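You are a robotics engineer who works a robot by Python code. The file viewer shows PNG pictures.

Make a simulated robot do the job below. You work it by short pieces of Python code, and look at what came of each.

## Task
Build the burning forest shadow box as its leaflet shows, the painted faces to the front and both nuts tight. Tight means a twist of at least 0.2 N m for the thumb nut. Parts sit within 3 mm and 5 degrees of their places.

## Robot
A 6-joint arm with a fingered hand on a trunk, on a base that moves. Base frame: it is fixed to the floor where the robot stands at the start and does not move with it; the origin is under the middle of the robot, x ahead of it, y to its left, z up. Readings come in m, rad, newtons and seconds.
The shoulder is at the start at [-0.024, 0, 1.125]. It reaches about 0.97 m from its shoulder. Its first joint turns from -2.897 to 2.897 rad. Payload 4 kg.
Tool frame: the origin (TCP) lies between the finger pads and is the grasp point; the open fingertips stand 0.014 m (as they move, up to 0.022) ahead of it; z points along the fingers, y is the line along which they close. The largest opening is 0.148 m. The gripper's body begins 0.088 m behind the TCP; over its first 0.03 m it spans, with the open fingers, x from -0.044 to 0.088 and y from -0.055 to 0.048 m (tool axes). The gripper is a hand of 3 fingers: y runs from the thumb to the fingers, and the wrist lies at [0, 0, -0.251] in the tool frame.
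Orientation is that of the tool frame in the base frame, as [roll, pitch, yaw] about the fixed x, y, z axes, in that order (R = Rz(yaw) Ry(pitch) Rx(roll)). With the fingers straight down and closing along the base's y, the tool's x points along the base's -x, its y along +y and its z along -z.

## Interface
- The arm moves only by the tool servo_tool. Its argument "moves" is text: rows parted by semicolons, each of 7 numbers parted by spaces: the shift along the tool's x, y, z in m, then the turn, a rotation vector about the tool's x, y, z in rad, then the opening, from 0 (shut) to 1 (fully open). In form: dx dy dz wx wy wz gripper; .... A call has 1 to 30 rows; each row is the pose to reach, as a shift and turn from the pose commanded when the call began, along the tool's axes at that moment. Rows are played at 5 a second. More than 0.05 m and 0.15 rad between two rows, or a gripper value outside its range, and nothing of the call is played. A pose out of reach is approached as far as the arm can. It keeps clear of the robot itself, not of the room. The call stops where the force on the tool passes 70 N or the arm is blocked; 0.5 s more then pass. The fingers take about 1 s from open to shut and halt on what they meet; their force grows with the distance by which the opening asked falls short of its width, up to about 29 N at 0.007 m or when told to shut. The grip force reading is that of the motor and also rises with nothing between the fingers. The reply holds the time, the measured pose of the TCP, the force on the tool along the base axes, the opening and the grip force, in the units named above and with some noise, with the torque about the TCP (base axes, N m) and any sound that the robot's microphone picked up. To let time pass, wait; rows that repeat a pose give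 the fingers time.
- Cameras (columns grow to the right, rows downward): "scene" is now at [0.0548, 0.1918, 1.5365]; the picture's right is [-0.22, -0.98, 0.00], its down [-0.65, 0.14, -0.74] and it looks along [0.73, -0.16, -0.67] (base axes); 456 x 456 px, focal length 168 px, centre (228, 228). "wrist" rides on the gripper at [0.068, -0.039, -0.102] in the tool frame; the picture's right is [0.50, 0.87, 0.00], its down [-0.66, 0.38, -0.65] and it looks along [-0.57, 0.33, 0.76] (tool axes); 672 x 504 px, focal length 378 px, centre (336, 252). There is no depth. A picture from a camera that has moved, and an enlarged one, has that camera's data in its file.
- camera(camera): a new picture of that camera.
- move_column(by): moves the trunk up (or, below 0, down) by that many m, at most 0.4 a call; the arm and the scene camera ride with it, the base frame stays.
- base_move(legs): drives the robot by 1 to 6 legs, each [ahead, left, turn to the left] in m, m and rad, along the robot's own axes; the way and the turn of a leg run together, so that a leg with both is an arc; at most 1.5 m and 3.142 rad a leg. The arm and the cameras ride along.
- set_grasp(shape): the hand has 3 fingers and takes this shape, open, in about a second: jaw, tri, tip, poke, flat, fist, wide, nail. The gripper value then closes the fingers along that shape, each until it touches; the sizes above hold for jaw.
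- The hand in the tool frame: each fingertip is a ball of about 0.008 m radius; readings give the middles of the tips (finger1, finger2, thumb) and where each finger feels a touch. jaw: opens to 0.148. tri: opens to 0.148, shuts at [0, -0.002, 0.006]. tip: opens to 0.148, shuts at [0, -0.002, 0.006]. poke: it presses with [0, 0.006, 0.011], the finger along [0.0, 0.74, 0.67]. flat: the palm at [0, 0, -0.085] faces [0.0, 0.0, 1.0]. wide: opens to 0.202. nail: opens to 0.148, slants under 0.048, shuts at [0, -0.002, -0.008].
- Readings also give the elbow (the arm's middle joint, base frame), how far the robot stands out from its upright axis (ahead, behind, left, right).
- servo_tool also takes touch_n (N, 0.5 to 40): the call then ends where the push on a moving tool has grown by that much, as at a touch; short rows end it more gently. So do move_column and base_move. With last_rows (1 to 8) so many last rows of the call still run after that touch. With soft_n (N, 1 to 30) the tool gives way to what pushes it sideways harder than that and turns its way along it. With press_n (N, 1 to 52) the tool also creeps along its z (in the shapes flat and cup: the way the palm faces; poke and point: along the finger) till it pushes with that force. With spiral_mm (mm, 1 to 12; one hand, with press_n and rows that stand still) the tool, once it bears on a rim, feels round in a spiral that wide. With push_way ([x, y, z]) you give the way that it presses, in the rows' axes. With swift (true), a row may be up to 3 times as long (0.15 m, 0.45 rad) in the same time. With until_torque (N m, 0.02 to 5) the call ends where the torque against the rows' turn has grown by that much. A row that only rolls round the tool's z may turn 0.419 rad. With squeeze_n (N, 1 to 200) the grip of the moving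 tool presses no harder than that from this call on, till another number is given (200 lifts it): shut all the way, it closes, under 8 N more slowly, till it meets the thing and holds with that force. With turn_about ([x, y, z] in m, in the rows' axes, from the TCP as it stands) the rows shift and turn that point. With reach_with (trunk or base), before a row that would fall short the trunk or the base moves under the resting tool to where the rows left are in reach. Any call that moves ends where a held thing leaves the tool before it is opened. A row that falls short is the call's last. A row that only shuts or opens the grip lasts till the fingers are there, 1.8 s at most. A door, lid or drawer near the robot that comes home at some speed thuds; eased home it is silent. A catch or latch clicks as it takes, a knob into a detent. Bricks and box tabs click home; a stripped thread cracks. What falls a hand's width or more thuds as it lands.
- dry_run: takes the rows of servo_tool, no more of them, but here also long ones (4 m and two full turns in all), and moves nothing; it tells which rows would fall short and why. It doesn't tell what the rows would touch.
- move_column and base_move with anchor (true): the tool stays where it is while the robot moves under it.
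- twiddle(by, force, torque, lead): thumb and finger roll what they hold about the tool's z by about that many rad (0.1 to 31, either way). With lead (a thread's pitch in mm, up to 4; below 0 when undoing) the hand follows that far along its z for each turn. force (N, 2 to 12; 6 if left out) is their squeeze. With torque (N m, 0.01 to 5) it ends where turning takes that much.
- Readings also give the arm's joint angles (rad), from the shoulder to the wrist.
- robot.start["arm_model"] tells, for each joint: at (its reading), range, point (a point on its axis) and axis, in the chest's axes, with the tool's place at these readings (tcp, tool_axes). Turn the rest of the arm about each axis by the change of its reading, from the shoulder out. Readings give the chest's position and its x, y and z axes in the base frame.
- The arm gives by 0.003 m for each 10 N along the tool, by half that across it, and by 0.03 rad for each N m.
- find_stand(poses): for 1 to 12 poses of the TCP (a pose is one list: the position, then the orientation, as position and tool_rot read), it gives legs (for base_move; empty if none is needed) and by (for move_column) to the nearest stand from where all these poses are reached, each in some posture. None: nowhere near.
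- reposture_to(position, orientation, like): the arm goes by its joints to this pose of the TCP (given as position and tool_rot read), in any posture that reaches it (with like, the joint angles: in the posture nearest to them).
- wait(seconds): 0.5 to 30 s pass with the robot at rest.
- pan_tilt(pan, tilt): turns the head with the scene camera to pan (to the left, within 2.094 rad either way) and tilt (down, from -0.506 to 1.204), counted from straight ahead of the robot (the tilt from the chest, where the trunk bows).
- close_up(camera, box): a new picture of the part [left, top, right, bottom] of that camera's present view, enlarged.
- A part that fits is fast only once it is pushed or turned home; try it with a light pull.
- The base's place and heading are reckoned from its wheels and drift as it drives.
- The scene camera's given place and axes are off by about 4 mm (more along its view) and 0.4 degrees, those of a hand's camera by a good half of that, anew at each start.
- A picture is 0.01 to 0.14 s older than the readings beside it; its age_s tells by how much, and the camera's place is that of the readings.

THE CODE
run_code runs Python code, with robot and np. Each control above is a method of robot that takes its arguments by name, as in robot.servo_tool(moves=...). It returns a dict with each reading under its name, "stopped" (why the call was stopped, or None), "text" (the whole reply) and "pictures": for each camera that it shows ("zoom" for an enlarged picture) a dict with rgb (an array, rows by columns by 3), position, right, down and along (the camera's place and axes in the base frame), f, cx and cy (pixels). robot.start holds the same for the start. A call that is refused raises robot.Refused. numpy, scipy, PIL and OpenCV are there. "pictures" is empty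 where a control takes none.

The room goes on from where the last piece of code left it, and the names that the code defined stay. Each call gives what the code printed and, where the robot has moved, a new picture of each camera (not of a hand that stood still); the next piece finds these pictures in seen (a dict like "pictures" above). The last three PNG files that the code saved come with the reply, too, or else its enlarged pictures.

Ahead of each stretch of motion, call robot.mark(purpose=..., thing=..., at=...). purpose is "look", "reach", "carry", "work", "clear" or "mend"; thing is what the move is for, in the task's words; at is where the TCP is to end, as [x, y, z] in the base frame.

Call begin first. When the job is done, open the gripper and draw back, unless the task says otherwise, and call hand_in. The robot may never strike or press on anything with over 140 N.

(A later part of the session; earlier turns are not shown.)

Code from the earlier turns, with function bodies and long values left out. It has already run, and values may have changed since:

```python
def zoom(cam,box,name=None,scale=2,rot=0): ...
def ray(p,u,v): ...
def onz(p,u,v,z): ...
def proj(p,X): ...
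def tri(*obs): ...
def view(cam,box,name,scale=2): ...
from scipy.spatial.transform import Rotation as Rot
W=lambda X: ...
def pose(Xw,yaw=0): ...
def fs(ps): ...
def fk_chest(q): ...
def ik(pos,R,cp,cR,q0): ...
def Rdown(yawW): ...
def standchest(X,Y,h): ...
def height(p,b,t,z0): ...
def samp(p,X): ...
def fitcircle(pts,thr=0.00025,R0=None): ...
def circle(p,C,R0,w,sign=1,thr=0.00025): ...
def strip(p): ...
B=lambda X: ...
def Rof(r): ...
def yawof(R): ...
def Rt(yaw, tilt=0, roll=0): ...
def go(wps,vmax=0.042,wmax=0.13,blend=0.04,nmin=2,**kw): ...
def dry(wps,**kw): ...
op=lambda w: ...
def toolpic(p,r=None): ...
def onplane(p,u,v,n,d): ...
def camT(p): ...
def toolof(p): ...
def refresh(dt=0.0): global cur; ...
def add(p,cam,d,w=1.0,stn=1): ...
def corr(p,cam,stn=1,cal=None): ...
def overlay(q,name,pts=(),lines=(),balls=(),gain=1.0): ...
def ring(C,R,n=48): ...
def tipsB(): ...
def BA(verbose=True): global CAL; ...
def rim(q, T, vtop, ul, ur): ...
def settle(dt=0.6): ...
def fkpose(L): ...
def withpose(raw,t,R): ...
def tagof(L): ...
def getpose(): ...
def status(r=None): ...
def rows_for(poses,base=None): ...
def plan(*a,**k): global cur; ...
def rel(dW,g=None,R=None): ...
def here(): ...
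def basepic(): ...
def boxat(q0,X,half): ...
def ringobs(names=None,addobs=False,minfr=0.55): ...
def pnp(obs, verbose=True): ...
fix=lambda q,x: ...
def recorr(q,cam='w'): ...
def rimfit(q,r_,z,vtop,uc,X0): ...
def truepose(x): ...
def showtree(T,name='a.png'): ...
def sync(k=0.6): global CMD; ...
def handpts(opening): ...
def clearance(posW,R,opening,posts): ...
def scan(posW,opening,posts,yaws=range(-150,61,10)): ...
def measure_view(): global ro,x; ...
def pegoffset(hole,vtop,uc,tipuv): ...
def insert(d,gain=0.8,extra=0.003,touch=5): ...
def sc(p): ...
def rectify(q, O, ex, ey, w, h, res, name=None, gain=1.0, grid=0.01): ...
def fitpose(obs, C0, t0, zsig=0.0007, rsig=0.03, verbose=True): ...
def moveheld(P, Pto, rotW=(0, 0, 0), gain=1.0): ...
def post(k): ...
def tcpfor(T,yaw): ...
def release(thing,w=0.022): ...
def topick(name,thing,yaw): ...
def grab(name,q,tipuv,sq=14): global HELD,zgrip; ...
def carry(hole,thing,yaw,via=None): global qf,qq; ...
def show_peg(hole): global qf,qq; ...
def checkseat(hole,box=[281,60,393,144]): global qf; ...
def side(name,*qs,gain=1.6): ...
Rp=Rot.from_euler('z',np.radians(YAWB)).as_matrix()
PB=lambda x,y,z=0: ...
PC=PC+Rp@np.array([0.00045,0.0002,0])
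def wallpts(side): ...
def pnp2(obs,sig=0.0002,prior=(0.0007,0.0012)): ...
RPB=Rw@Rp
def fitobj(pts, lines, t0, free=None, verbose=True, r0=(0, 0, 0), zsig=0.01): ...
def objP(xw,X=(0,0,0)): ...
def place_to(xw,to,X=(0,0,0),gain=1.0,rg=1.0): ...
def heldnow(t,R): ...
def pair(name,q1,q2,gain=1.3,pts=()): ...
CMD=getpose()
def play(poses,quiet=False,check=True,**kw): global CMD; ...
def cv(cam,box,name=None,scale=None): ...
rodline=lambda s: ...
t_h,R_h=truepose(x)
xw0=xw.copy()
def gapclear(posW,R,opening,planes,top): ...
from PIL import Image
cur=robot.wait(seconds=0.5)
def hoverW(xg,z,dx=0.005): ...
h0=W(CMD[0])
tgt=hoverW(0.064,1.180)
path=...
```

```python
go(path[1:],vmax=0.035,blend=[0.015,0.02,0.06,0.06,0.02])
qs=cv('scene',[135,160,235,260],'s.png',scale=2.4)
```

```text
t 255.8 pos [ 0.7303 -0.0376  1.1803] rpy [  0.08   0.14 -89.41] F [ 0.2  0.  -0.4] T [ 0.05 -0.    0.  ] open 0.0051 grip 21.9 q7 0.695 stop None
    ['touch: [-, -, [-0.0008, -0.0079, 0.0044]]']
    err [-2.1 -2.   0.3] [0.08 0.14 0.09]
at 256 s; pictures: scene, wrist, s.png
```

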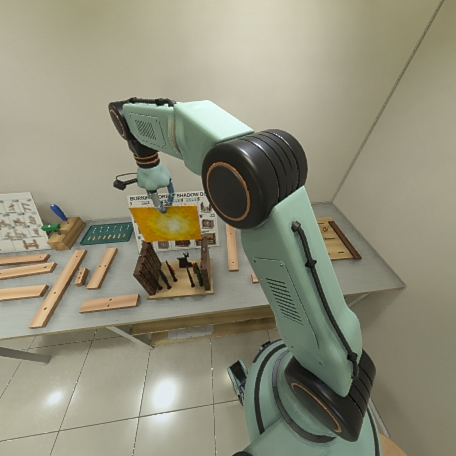

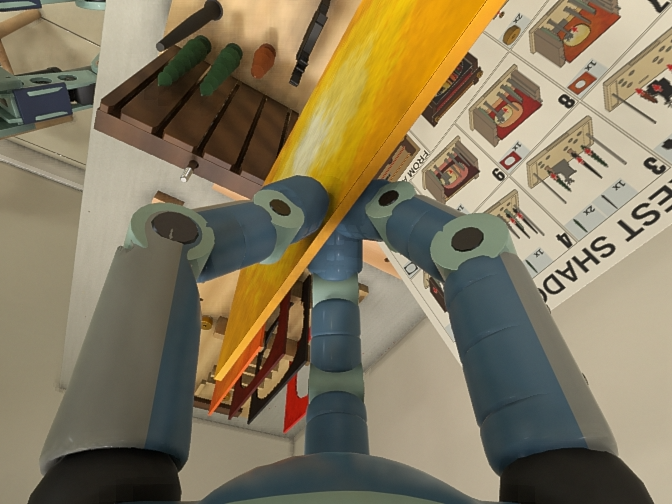

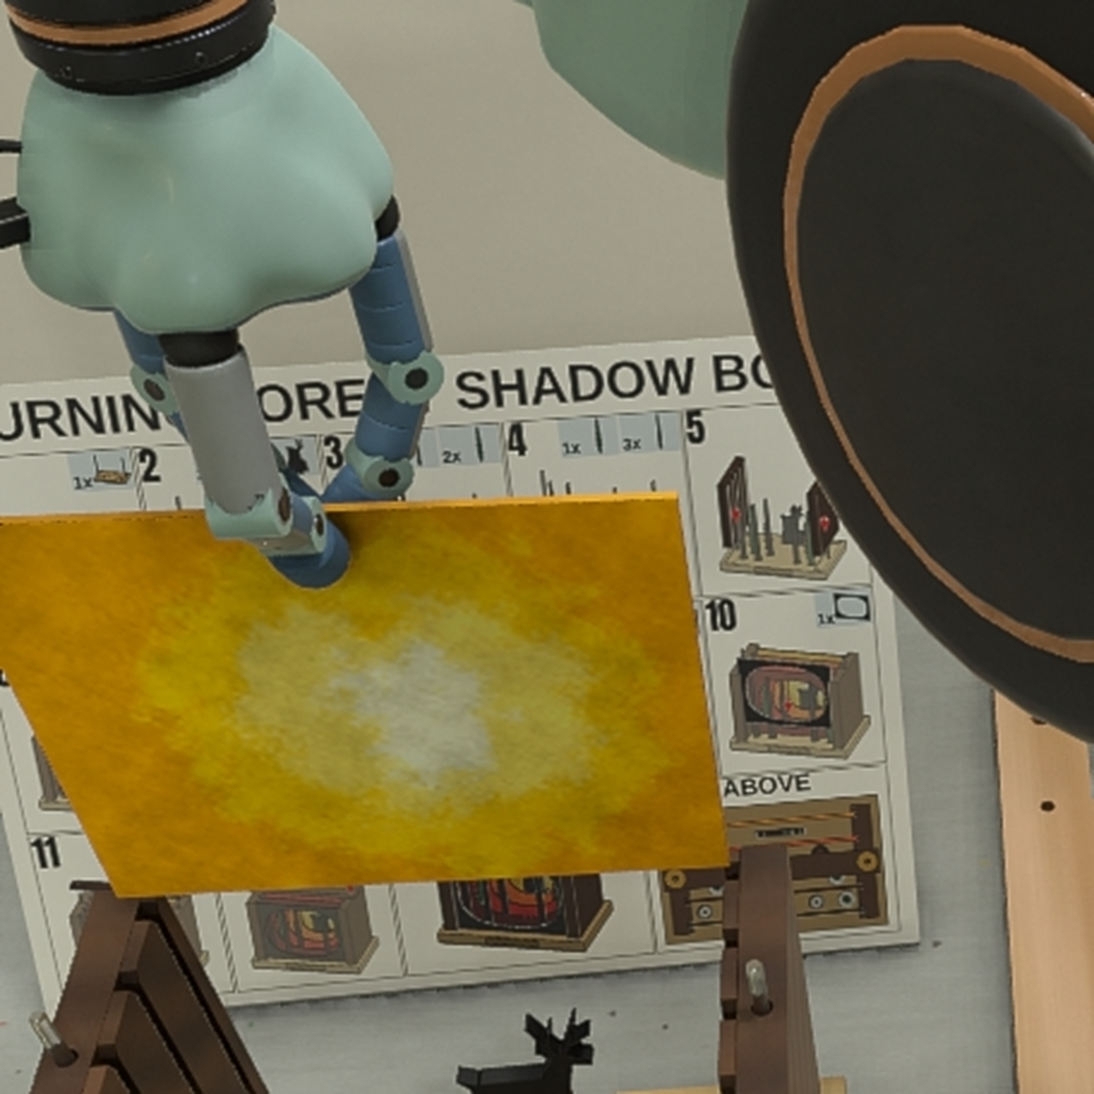

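```python
PH=0.169;PL=0.10975
def toPlate(X): return RPB.T@(np.array(X)-B(PC))
t,R=getpose();tp=toPlate(t);print(tp*1000)
xw=np.r_[tp[0]-0.005,tp[1],tp[2]-0.1673,0,0,0]
def panlines(xw):
    L=[]
    for s in(-1,1): L.append([objP(xw,(s*0.002,y,z)) for y,z in((PL,0),(-PL,0),(-PL,PH),(PL,PH),(PL,0))])
    return L
def groovelines(xg):
    L=[]
    for s in(-1,1):
        L.append([PB(xg-0.00465,s*0.104,0.174),PB(xg-0.00465,s*0.111,0.174),PB(xg+0.00465,s*0.111,0.174),PB(xg+0.00465,s*0.104,0.174)])
    return L
def tiles(name,items,lines=(),pts=(),gain=1.3,size=456):
    out=[];ims=[]
    for cam,X,half in items:
        q0=basepic() if cam=='wrist' else cv('scene',[0,0,456,456],scale=1)
        u,v=proj(q0,X);Wd,Hd=(672,504) if cam=='wrist' else (456,456)
        hx,hy=(half*4/3,half) if cam=='wrist' else (half,half)
        u=np.clip(u,hx,Wd-hx);v=np.clip(v,hy,Hd-hy)
        q=cv(cam,[int(round(u-hx)),int(round(v-hy)),int(round(u+hx)),int(round(v+hy))],scale=size/(504 if cam=='wrist' else 456))
        overlay(q,'t1.bmp',pts=pts,lines=lines,gain=gain);ims.append(np.array(Image.open('t1.bmp'))[:size]);out.append(q)
    h=min(i.shape[0] for i in ims)
    Image.fromarray(np.hstack([i[:h] for i in ims])).save(name);print([i.shape for i in ims]);return out
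A=tiles('a.png',[('scene',objP(xw,(0,PL,0)),12),('scene',objP(xw,(0,-PL,0)),12)],lines=panlines(xw)+groovelines(0.064),size=700)
Bq=tiles('b.png',[('scene',objP(xw,(0,PL,PH)),12),('scene',objP(xw,(0,-PL,PH)),12)],lines=panlines(xw),size=700)
qw=cv('wrist',[0,0,672,504],scale=2);overlay(qw,'c.png',lines=panlines(xw)+groovelines(0.064))
```

```text
[ 66.9066  -1.9583 354.9522]
[(700, 700, 3), (700, 700, 3)]
[(700, 700, 3), (700, 700, 3)]
at 256 s; pictures: a.png, b.png, c.png
```

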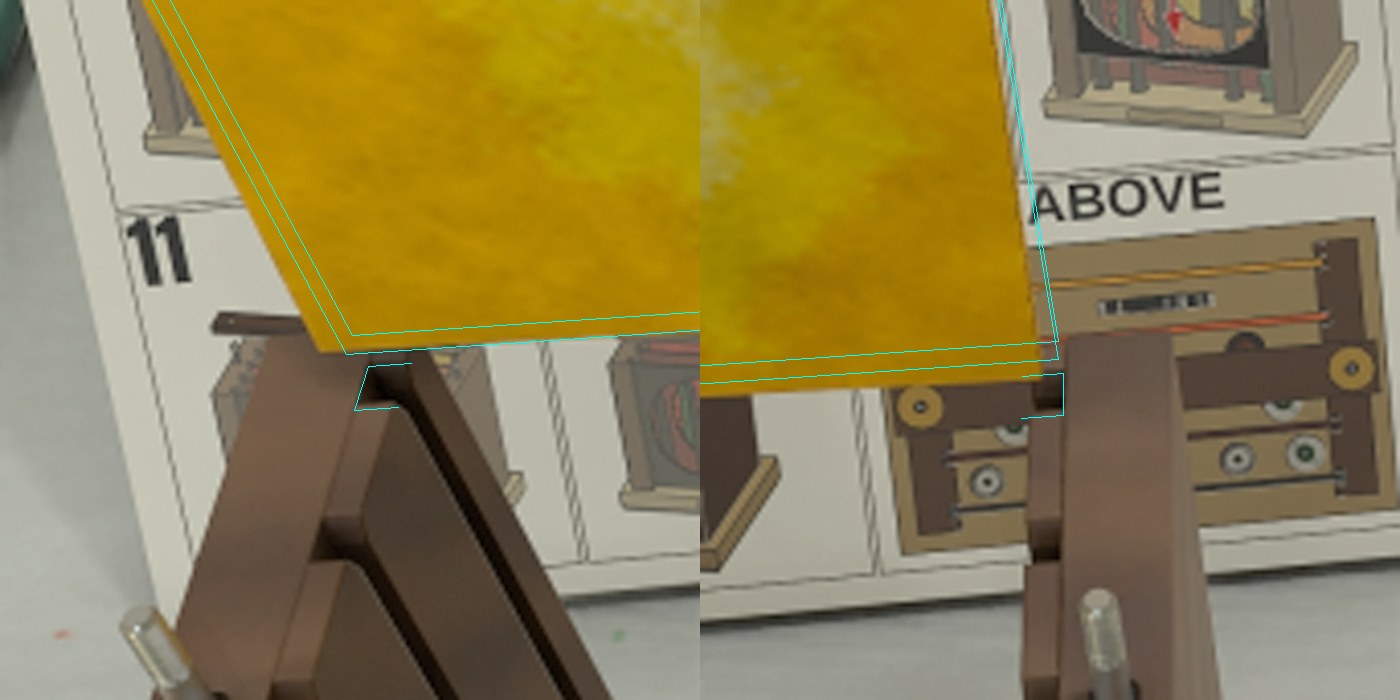

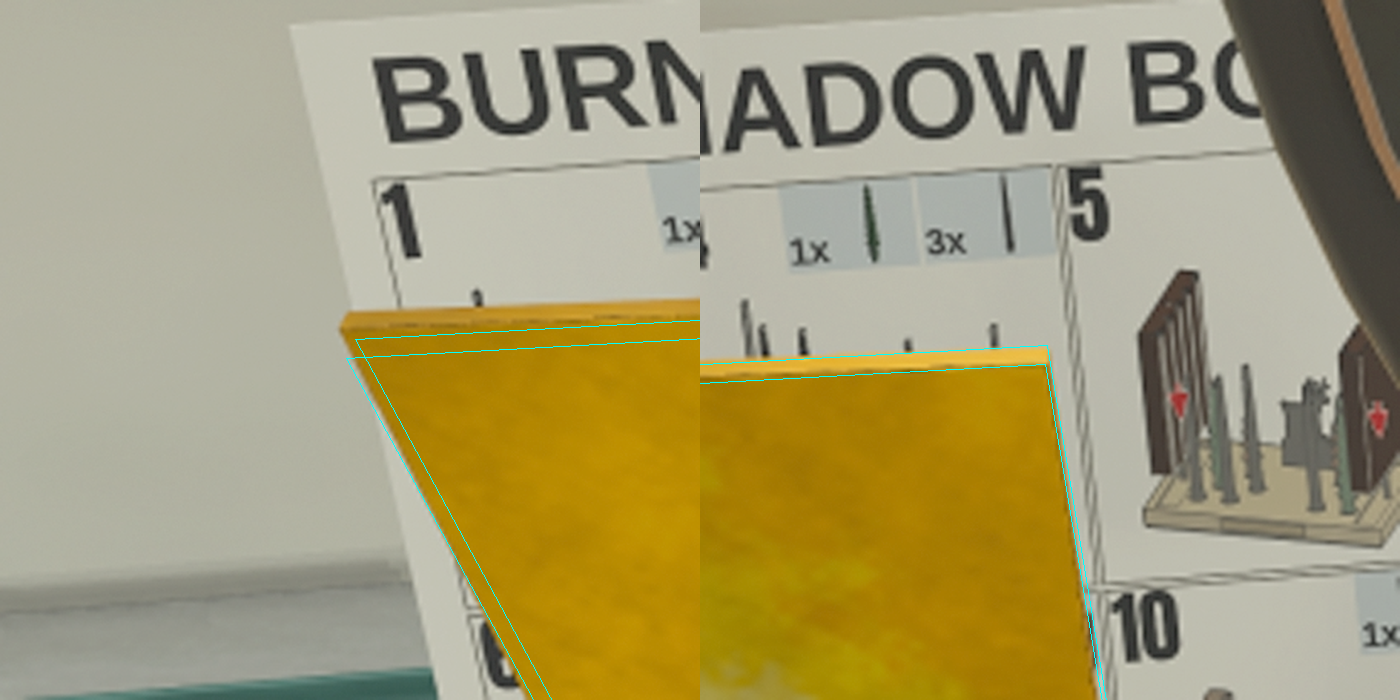

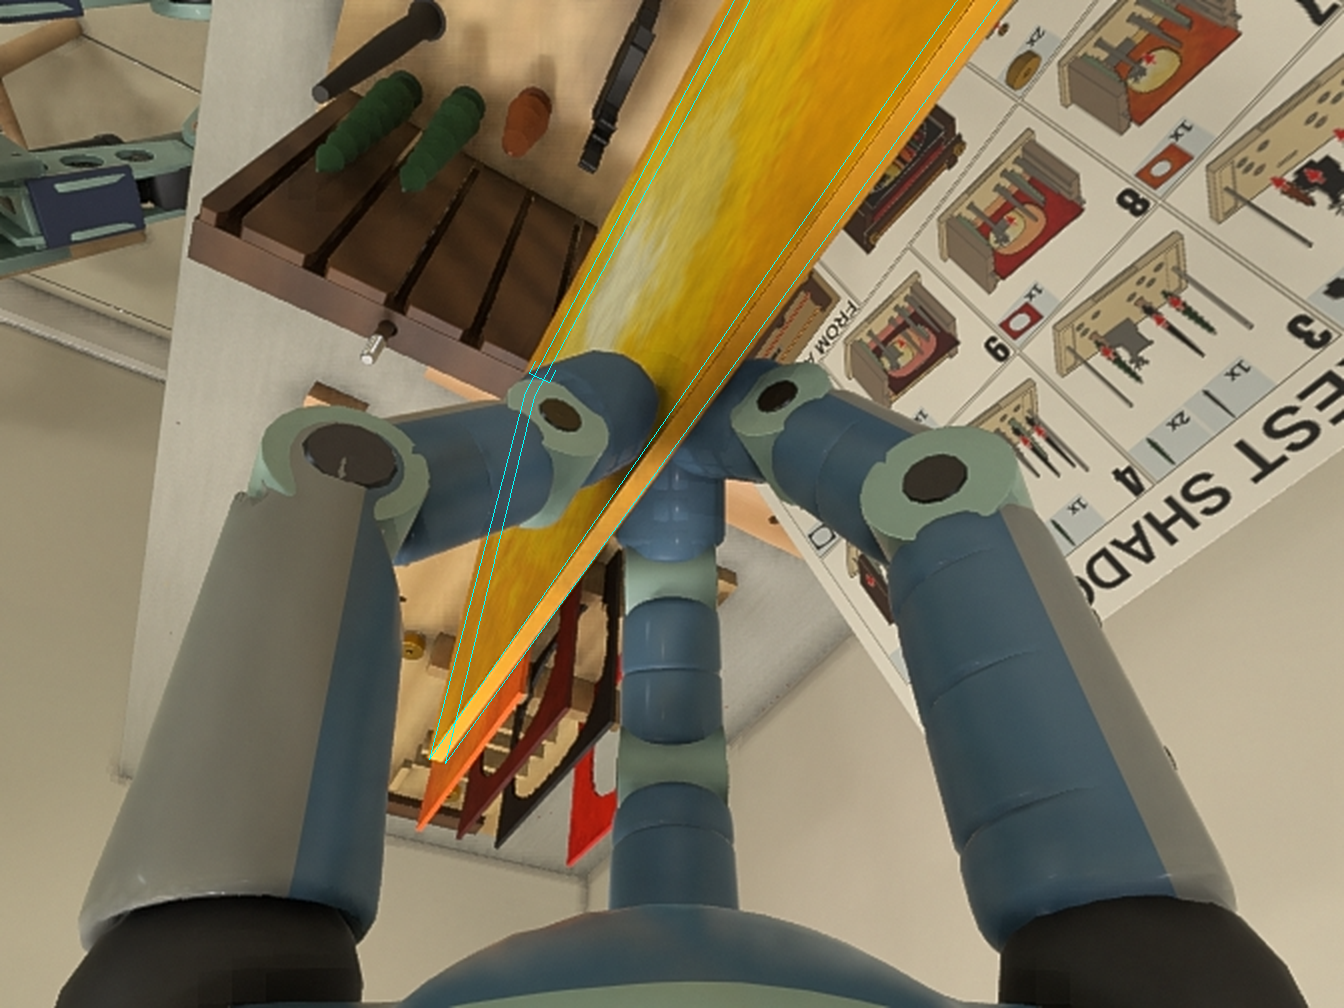

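```python
x=np.zeros(6)
pts=[((-.002,PL,0),A[0],(321,353)),((-.002,-PL,0),A[1],(340,381)),((-.002,PL,PH),Bq[0],(340,329)),((.002,PL,PH),Bq[0],(347,312)),((-.002,-PL,PH),Bq[1],(347,364)),((.002,-PL,PH),Bq[1],(348,347)),
((-.002,-PL,PH),qw,(429,757)),((.002,-PL,PH),qw,(444,763))]
pts=[(a,b,np.array(c,float)+.5) for a,b,c in pts]
lines=[((-.002,PL,0),(-.002,-PL,0),qw,(722,0)),((-.002,PL,0),(-.002,-PL,0),qw,(598,230)),((.002,PL,PH),(.002,-PL,PH),qw,(1012,0))]
xw=fitobj(pts,lines,xw[:3])
from scipy.ndimage import map_coordinates, gaussian_filter
def edgeobs(q,xw,A_,B_,n=14,rng=(0.03,0.97),win=0.0012,minc=12):
    out=[];img=gaussian_filter(q['rgb'].astype(float),(0.8,0.8,0));H_,W_=img.shape[:2]
    a,b=objP(xw,A_),objP(xw,B_)
    for s in np.linspace(*rng,n):
        P=a+(b-a)*s;dep=(P-q['position'])@q['along']
        if dep<0.02: continue
        uv=proj(q,P);d=proj(q,P+(b-a)*0.001)-uv;d/=np.linalg.norm(d);nn=np.array([-d[1],d[0]])
        w=max(win*q['f']/dep,3);ts=np.arange(-w,w+.01,0.25)
        if not(w+6<uv[0]<W_-w-6 and w+6<uv[1]<H_-w-6): continue
        prof=np.mean([np.stack([map_coordinates(img[...,c],[(uv[1]-.5+ts*nn[1]+k*d[1]),(uv[0]-.5+ts*nn[0]+k*d[0])],order=1) for c in range(3)],1) for k in range(-4,5)],0)
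        g=np.linalg.norm(np.gradient(prof,axis=0),axis=1);i=g.argmax()
        if i<2 or i>len(ts)-3 or np.linalg.norm(prof[max(i-10,0)]-prof[min(i+10,len(ts)-1)])<minc: continue
        out.append((A_,B_,q,tuple(uv+ts[i]*nn)))
    return out
Ebot=((-.002,PL,0),(-.002,-PL,0));Eleft=((-.002,PL,0),(-.002,PL,PH));Eright=((-.002,-PL,0),(-.002,-PL,PH));EtopB=((.002,PL,PH),(.002,-PL,PH));EtopF=((-.002,PL,PH),(-.002,-PL,PH))
def scenebox(Xs,pad=4):
    q0=cv('scene',[0,0,456,456],scale=1);uv=proj(q0,np.array(Xs));c=(uv.max(0)+uv.min(0))/2;h=(uv.max(0)-uv.min(0)).max()/2+pad
    return [int(c[0]-h),int(c[1]-h),int(c[0]-h)+int(2*h+1),int(c[1]-h)+int(2*h+1)]
def panfit(xw,win=0.0012,it=2,pics=None,save=True,bottom=True):
    global QS,QW
    if pics is None:
        QS=cv('scene',scenebox([objP(xw,(0,y,z)) for y in(PL,-PL) for z in(0,PH)]),scale=2.4)
        QW=cv('wrist',[168,0,560,294],scale=1.7);QW2=cv('wrist',[160,220,400,400],scale=1)
        pics=(QS,QW,QW2)
    QS,QW,QW2=pics
    for k in range(it):
        L=[]
        for E,rng in (((Ebot,(.03,.97)),) if bottom else ())+((Eleft,(.1,.97)),(Eright,(.1,.97)),(EtopB,(.02,.3)),(EtopB,(.72,.98))): L+=edgeobs(QS,xw,*E,n=8,rng=rng,win=win)
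        ns=len(L)
        if bottom: L+=edgeobs(QW,xw,*Ebot,n=12,rng=(.4,.9),win=win)
        L+=edgeobs(QW,xw,*EtopB,n=8,rng=(.28,.42),win=win*.7)
        L+=edgeobs(QW2,xw,*EtopB,n=6,rng=(.7,.97),win=win*.7)+edgeobs(QW2,xw,*Eright,n=6,rng=(.6,.97),win=win)
        xw=fitobj([],L,xw[:3],r0=xw[3:],verbose=(k==it-1));win*=0.7
    print(ns,len(L))
    if save:
        overlay(QS,'a.png',lines=panlines(xw)+groovelines(XG),gain=1.2);overlay(QW,'c.png',lines=panlines(xw)+groovelines(XG),gain=1.2)
    return xw
XG=0.064
xw=panfit(xw)
```

```text
pose mm [ 58.     0.76 189.53] deg [ 0.97  1.47 -0.37] +- [0.16 0.15 0.13] [0.07 0.07 0.08] 
res mm [-0.71  0.45  0.21  0.2  -0.2   0.26  0.21  0.05 -0.04  0.18  0.01  0.08 -0.12  0.63 -0.01  0.1  -0.13 -0.59 -0.82]
pose mm [ 58.16   0.36 190.21] deg [ 1.05  1.13 -0.35] +- [0.06 0.09 0.09] [0.05 0.03 0.04] 
res mm [ 0.06  0.13 -0.16  0.21 -0.01  0.14  0.14 -0.08 -0.11 -0.23 -0.13 -0.17 -0.14 -0.22 -0.02 -0.04  0.52  0.02 -0.52  0.07  0.1   0.16  0.19  0.1  -0.13  0.17
  0.05 -0.01  0.11 -0.01  0.17  0.37  0.07  0.01 -0.05 -0.11  0.25  0.01  0.01  0.06  0.04  0.07  0.04 -0.04 -0.06 -0.14 -0.17 -0.13 -0.22 -0.25 -0.2  -0.2
 -0.22  0.46 -0.22 -0.27 -0.21 -0.23 -0.25 -0.2  -0.2  -0.2  -0.2  -0.19 -0.18  0.31  0.34  0.41  0.39  0.41  0.39]
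39 71
at 256 s; pictures: a.png, c.png
```

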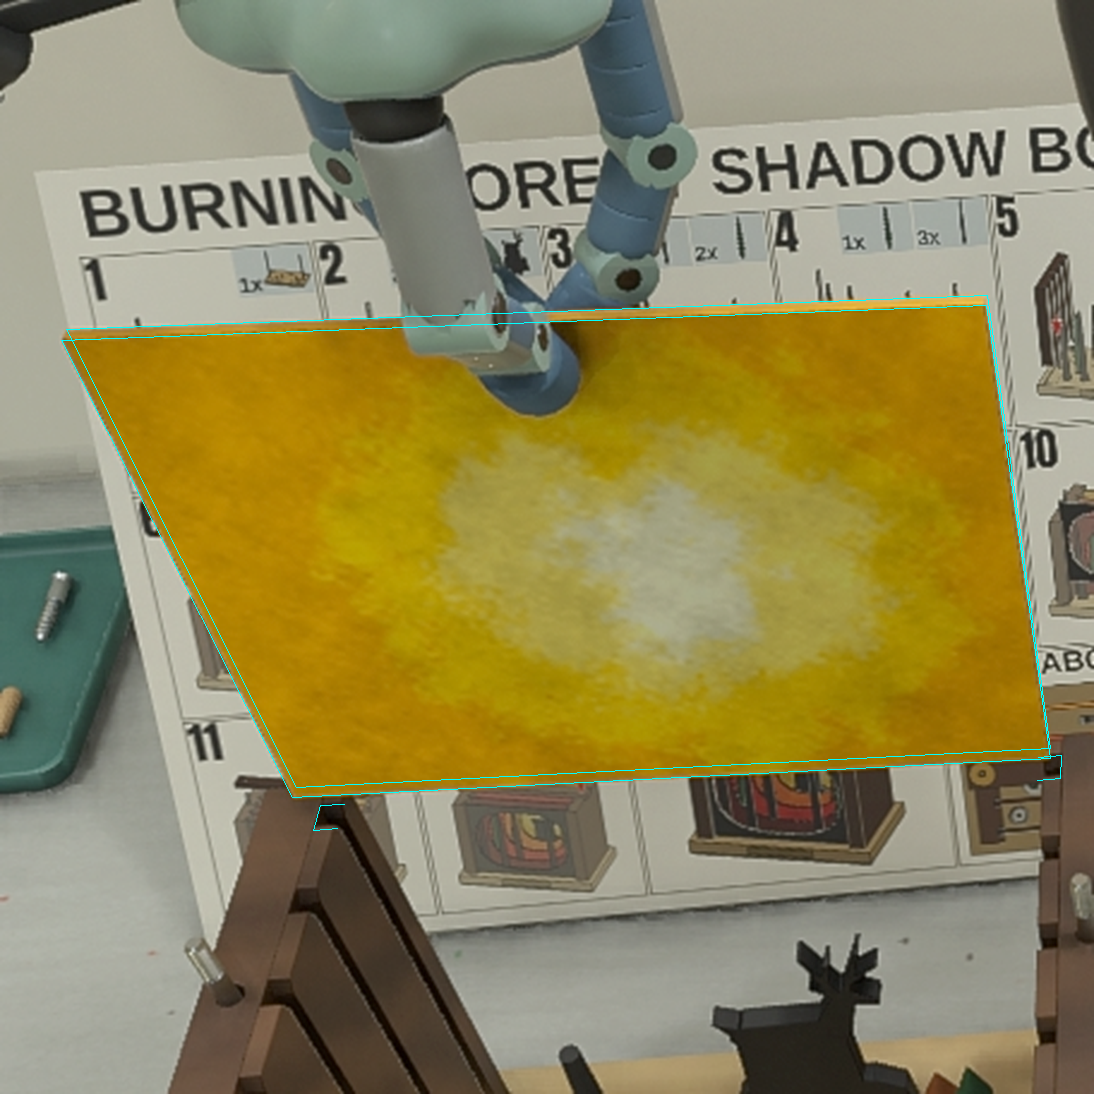

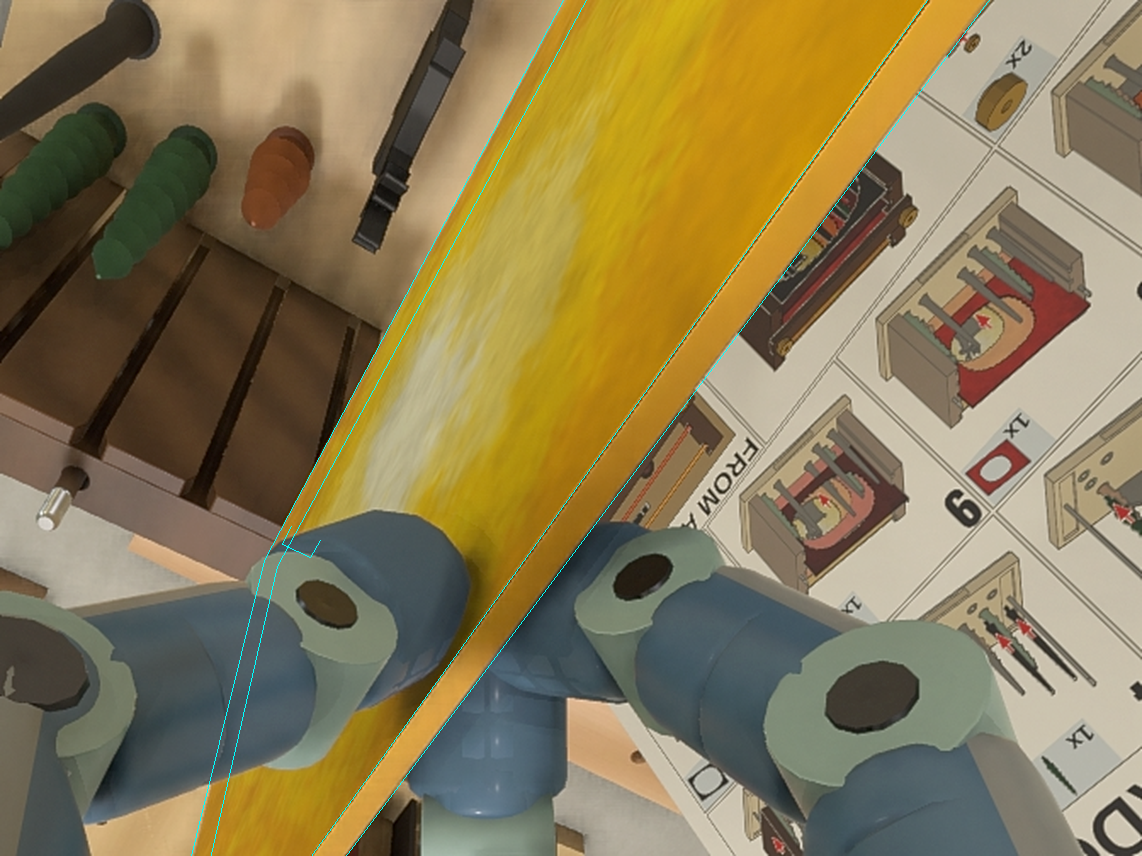

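```python
def hold(xw):
    global t_h,R_h,xw0
    t_h,R_h=getpose();xw0=xw.copy()
hold(xw)
sync(0.5)
p,Rn=place_to(xw,(0.064,0,0.179))
print(p,yawof(Rn))
go([(p,Rn,0)],vmax=0.008,nmin=3)
xw=heldnow(*getpose());print((xw[:3]*1000).round(2),np.degrees(xw[3:]).round(2))
xw=panfit(xw)
A=tiles('b.png',[('scene',objP(xw,(0,PL,0)),12),('scene',objP(xw,(0,-PL,0)),12)],size=700)
```

```text
[ 0.7339 -0.0339  1.1691] [  1.1654  -0.9828 -89.1132]
t 256.9 pos [ 0.7352 -0.0328  1.1706] rpy [  1.42  -0.69 -89.31] F [-0.1 -0.3 -0.3] T [ 0.   -0.02  0.01] open 0.0051 grip 22.2 q7 0.709 stop None
    ['touch: [-, -, [0.0, -0.0073, 0.005]]']
    err [1.3 1.1 1.5] [ 0.26  0.29 -0.2 ]
[ 67.02   2.73 180.27] [ 0.22 -0.22 -0.24]
pose mm [ 67.94   1.34 177.9 ] deg [-0.28 -0.27 -0.38] +- [0.06 0.09 0.09] [0.05 0.03 0.04] 
res mm [-0.2   0.03 -0.34 -0.11 -0.26 -0.18 -0.25 -0.16  0.05  0.18  0.11  0.3   0.18  0.23  0.28 -0.01 -0.24 -0.18 -0.12 -0.12 -0.06 -0.13 -0.07  0.11  0.08  0.11
  0.02 -0.13 -0.16  0.06  0.09  0.11 -0.23 -0.    0.28  0.32 -0.21 -0.05  0.24  0.16  0.25  0.13  0.23  0.16  0.09  0.13  0.18  0.11 -0.03  0.02 -0.06 -0.04
 -0.02 -0.04  0.49  0.63  0.26 -0.05 -0.04  0.01 -0.03 -0.03 -0.03 -0.02 -0.01 -0.05 -0.03 -0.06 -0.18 -0.15 -0.21]
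39 71
[(700, 700, 3), (700, 700, 3)]
at 257 s; pictures: scene, wrist, a.png, c.png, b.png
```

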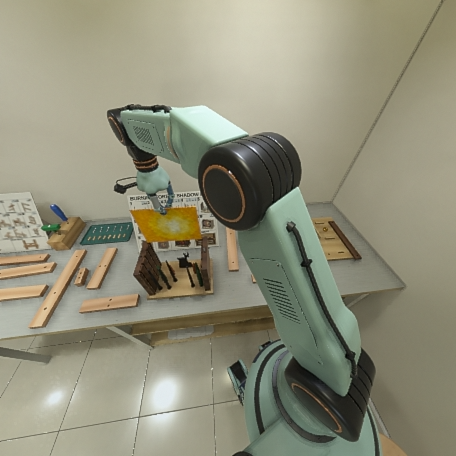

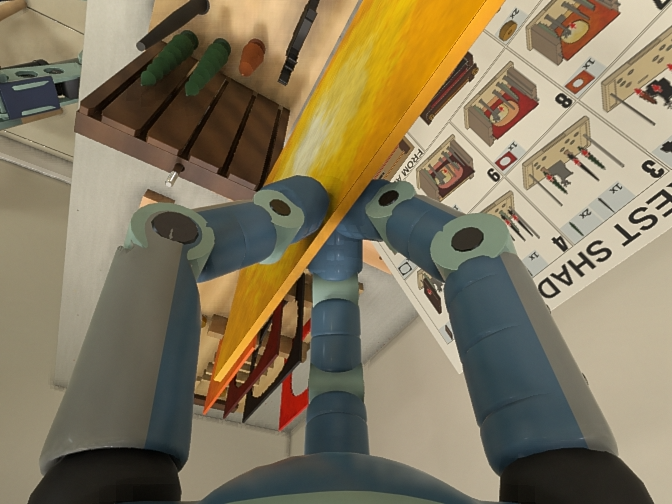

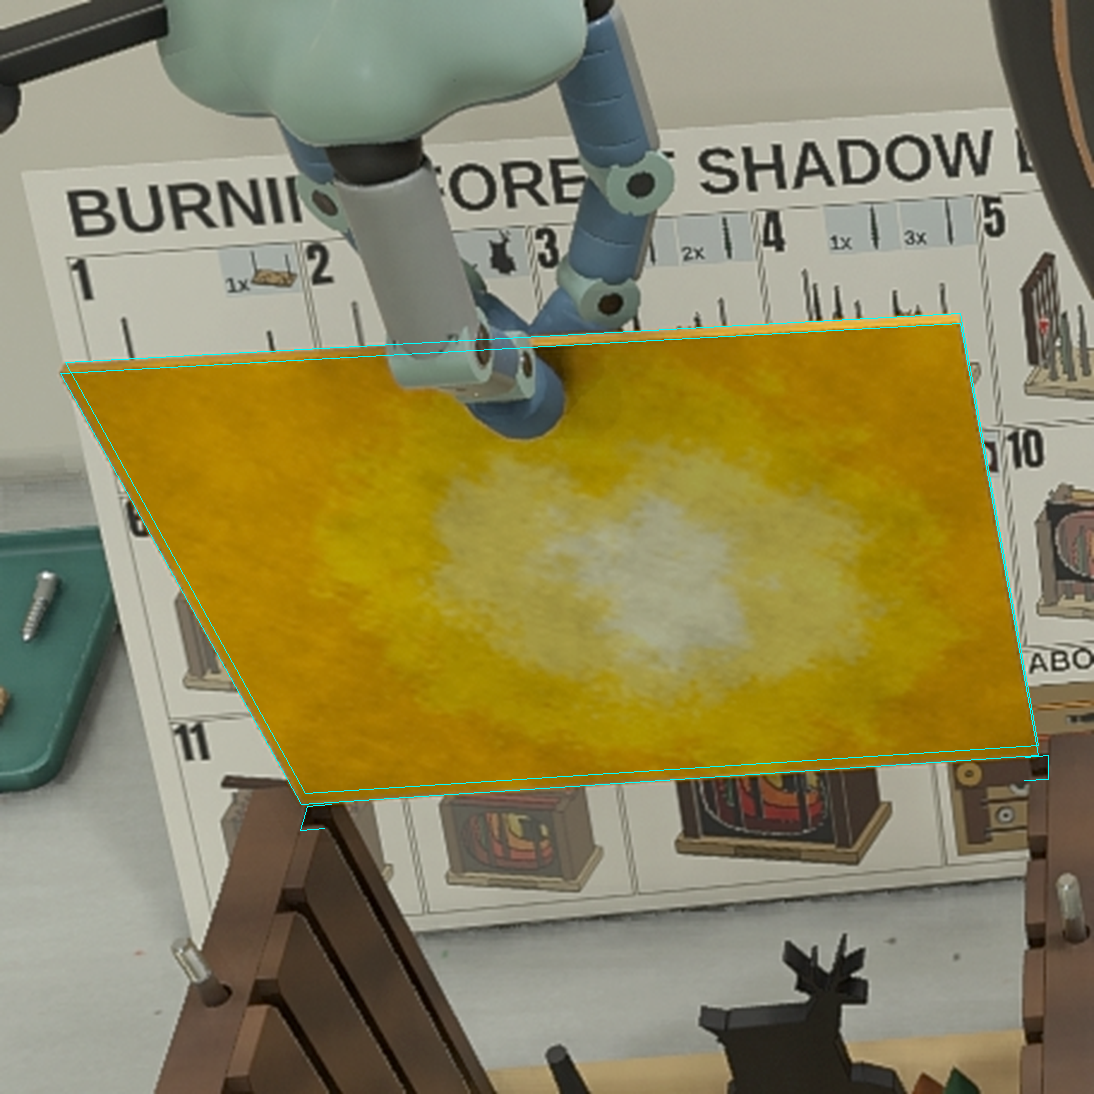

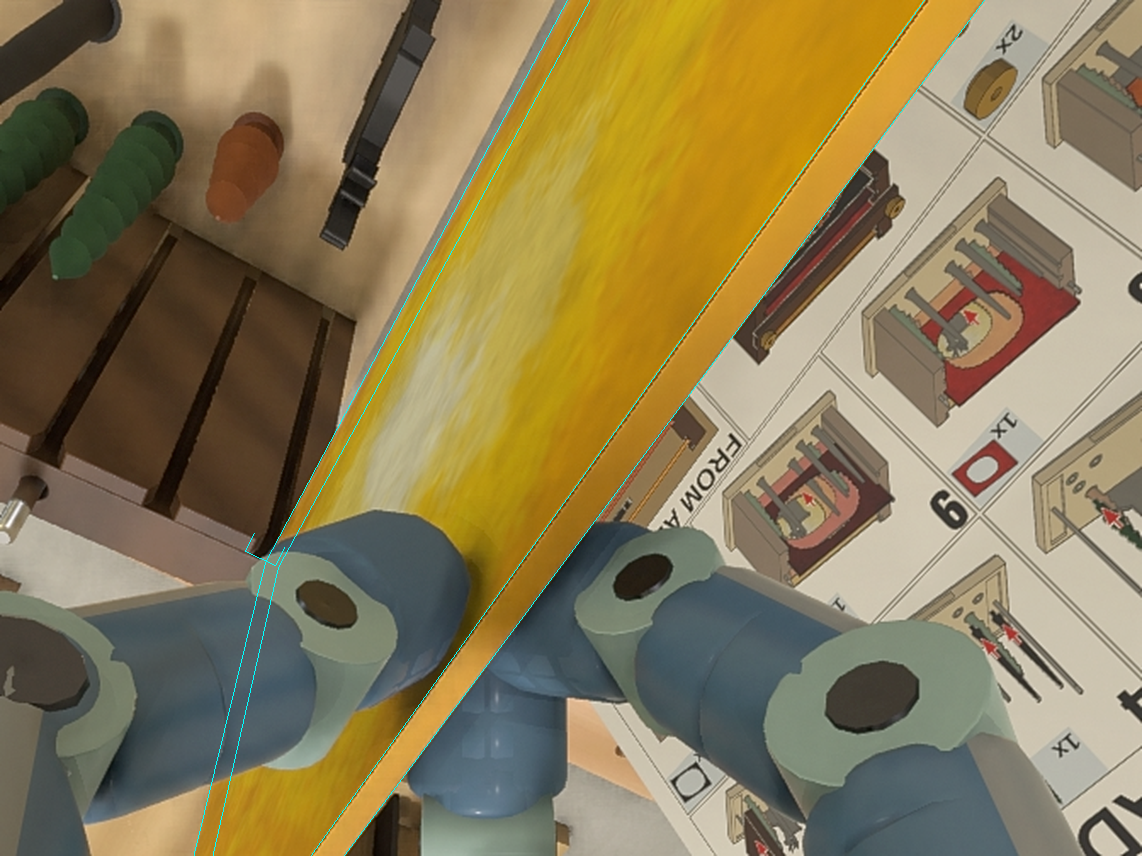

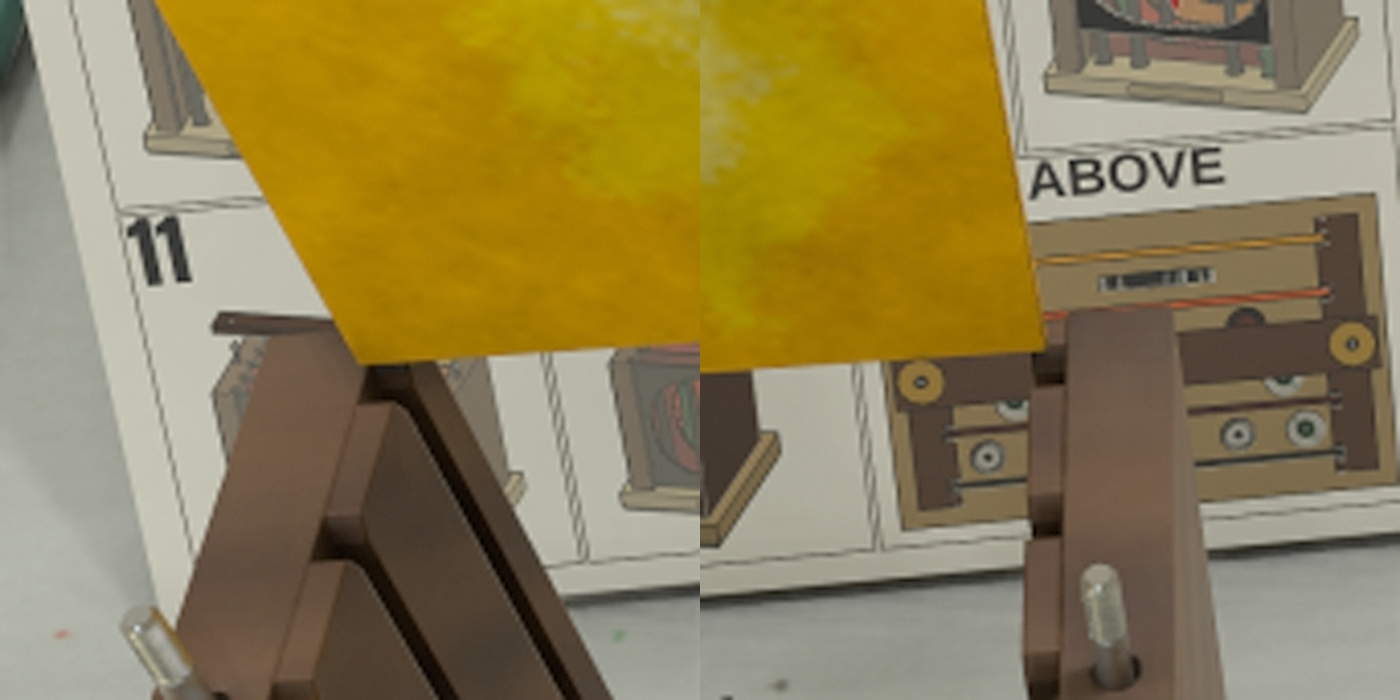

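```python
hold(xw)
def nudge(xw,to,comp=0.0007,rg=0.7):
    # commanded pose that brings the held object's origin to 'to'; allows for the overshoot of short moves
    t,R=getpose();D=Rot.from_rotvec(B(-rg*(Rp@xw[3:6]))).as_matrix()
    t2=PB(*to)+D@(t-objP(xw));d=W(t2-t);c=np.zeros(3);c[:2]=-np.clip(d[:2]*0.5,-comp,comp)
    return W(t2)+c,D@R
p,Rn=nudge(xw,(0.064,0,0.1765));print(p,W(CMD[0]),yawof(Rn))
go([(p,Rn,0)],vmax=0.004,nmin=3)
xw=heldnow(*getpose());print((xw[:3]*1000).round(2),np.degrees(xw[3:]).round(2))
def quietfit(xw,**k):
    import io,contextlib
    with contextlib.redirect_stdout(io.StringIO()): xw=panfit(xw,**k)
    print('panel',(xw[:3]*1000).round(2),np.degrees(xw[3:]).round(2),'foot L',(toPlate(objP(xw,(0,PL,0)))*1000).round(1),'R',(toPlate(objP(xw,(0,-PL,0)))*1000).round(1));return xw
xw=quietfit(xw,save=False)
A=tiles('b.png',[('scene',objP(xw,(0,PL,0)),12),('scene',objP(xw,(0,-PL,0)),12)],size=700)
```

```text
[ 0.7325 -0.034   1.1692] [ 0.7339 -0.0339  1.1691] [  1.2331  -0.5007 -89.0433]
t 257.8 pos [ 0.7322 -0.0323  1.1694] rpy [  1.33  -0.73 -89.35] F [-0.8  0.6 -1.2] T [-0.01 -0.01  0.01] open 0.0051 grip 22.2 q7 0.714 stop None
    ['touch: [-, -, [0.0009, -0.0072, 0.0051]]']
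    err [-0.3  1.7  0.2] [ 0.09 -0.23 -0.3 ]
[ 64.67   1.79 176.73] [-0.31 -0.18 -0.42]
panel [ 63.53   2.03 179.02] [-0.02 -0.05 -0.38] foot L [ 64.3 111.8 179. ] R [  62.8 -107.7  179.1]
[(700, 700, 3), (700, 700, 3)]
at 258 s; pictures: scene, wrist, b.png
```

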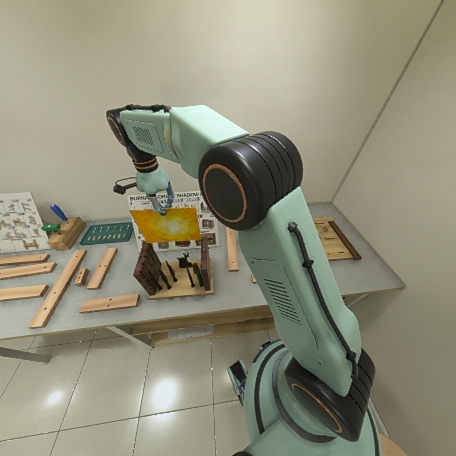

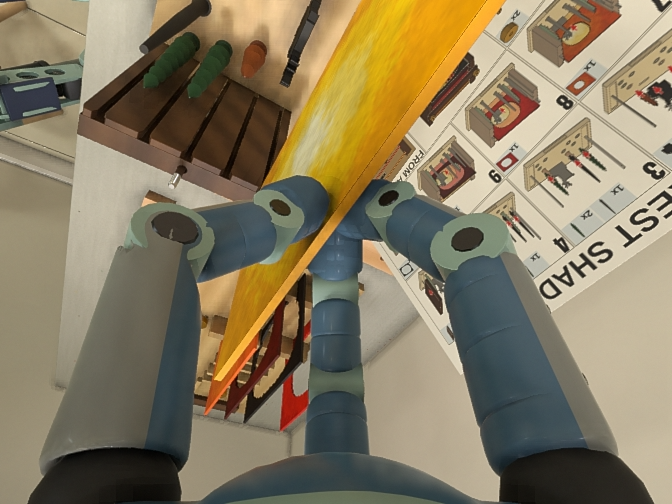

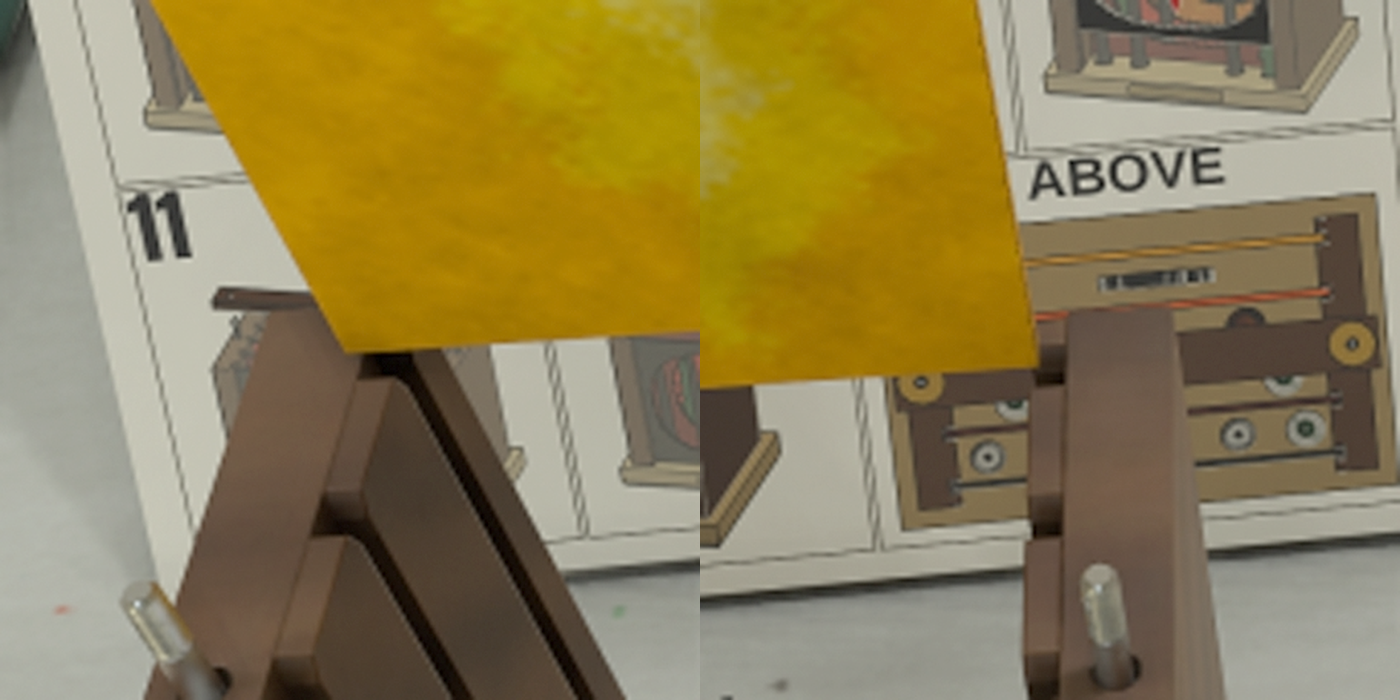

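```python
hold(xw)
p=W(CMD[0])+[0.0,-0.0015,-0.002]
go([(p,CMD[1],0)],vmax=0.002,nmin=2)
xw=heldnow(*getpose());print((xw[:3]*1000).round(2),np.degrees(xw[3:]).round(2))
xw=quietfit(xw,save=False)
A=tiles('b.png',[('scene',objP(xw,(0,PL,0)),12),('scene',objP(xw,(0,-PL,0)),12)],size=700)
```

```text
t 258.5 pos [ 0.7325 -0.0336  1.1679] rpy [  1.37  -0.71 -89.32] F [-0.7  0.8 -0.3] T [-0.01  0.01  0.05] open 0.0051 grip 22.6 q7 0.712 stop None
    ['touch: [-, -, [0.0, -0.0073, 0.0052]]']
    err [-0.   2.   0.8] [ 0.14 -0.21 -0.28]
[ 63.91   0.83 177.56] [ 0.   -0.1  -0.35]
panel [ 64.15   0.84 177.12] [-0.02 -0.12 -0.27] foot L [ 64.7 110.6 177.1] R [  63.6 -108.9  177.1]
[(700, 700, 3), (700, 700, 3)]
at 259 s; pictures: scene, wrist, b.png
```

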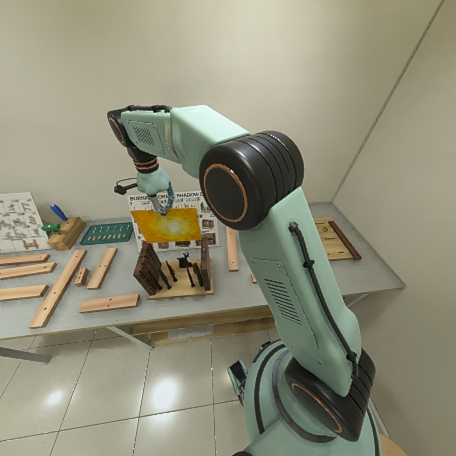

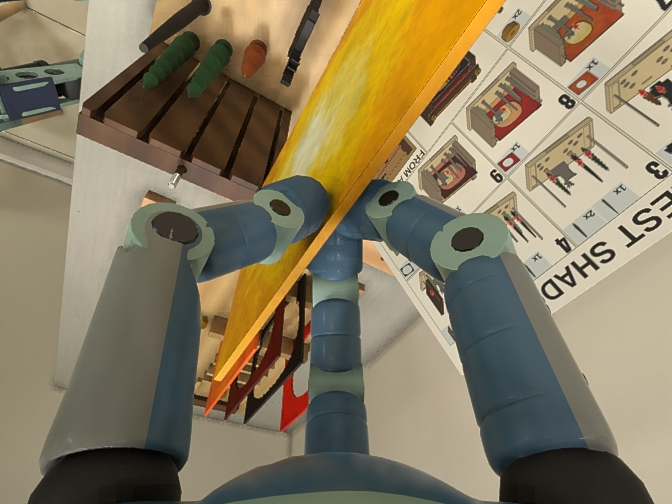

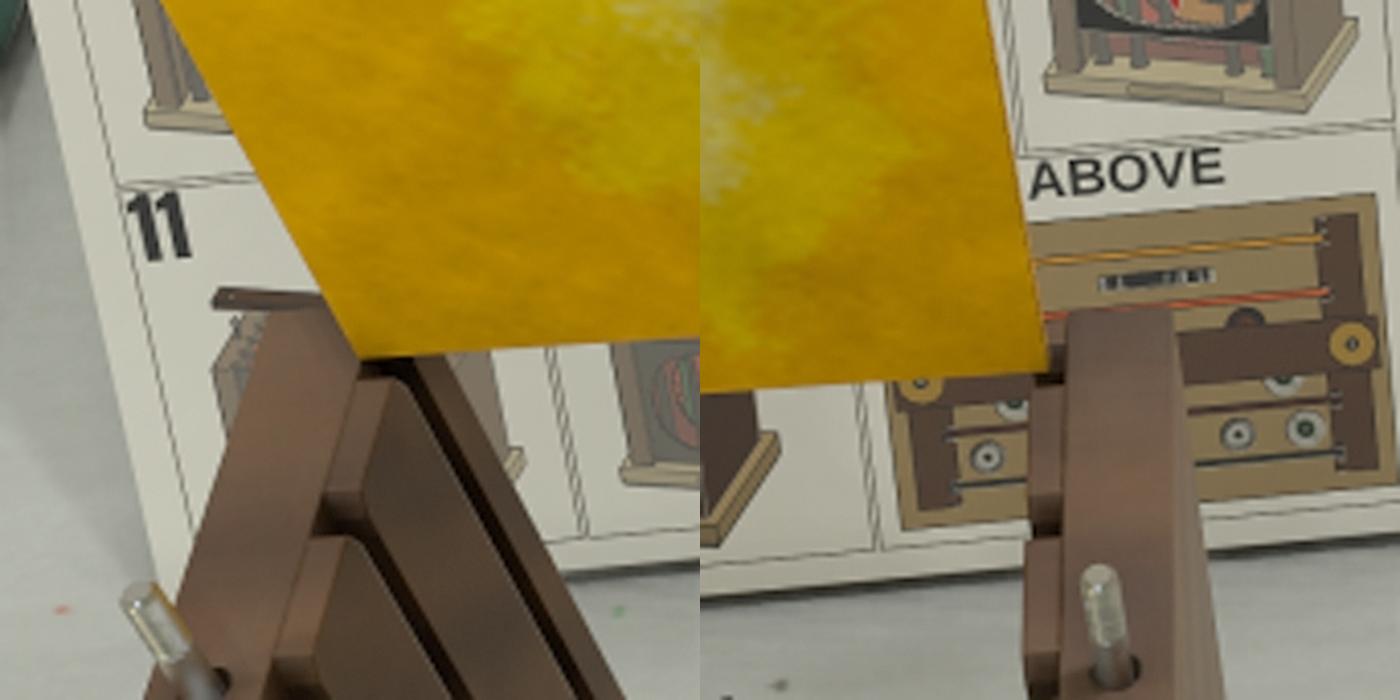

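```python
hold(xw)
p=W(CMD[0])+[0.0,-0.0005,-0.025]
go([(p,CMD[1],0)],vmax=0.005,nmin=2,touch_n=3)
xw=heldnow(*getpose());print((xw[:3]*1000).round(2),np.degrees(xw[3:]).round(2))
xw=quietfit(xw,save=True)
A=tiles('b.png',[('scene',objP(xw,(0,PL,0.02)),12),('scene',objP(xw,(0,-PL,0.02)),12)],size=700)
```

```text
t 260.3 pos [ 0.7323 -0.0349  1.143 ] rpy [  1.24  -0.59 -88.96] F [-0.7 -0.3 -0.8] T [-0.   -0.01 -0.01] open 0.0051 grip 22.1 q7 0.705 stop None
    ['touch: [-, -, [0.0, -0.0069, 0.0049]]']
    err [-0.2  1.1  0.8] [ 0.01 -0.09  0.08]
[ 63.6   -0.24 152.15] [0.1  0.   0.09]
panel [ 63.61   0.31 152.81] [ 0.09 -0.06 -0.02] foot L [ 63.7 110.1 153. ] R [  63.6 -109.4  152.6]
[(700, 700, 3), (700, 700, 3)]
at 260 s; pictures: scene, wrist, a.png, c.png, b.png
```

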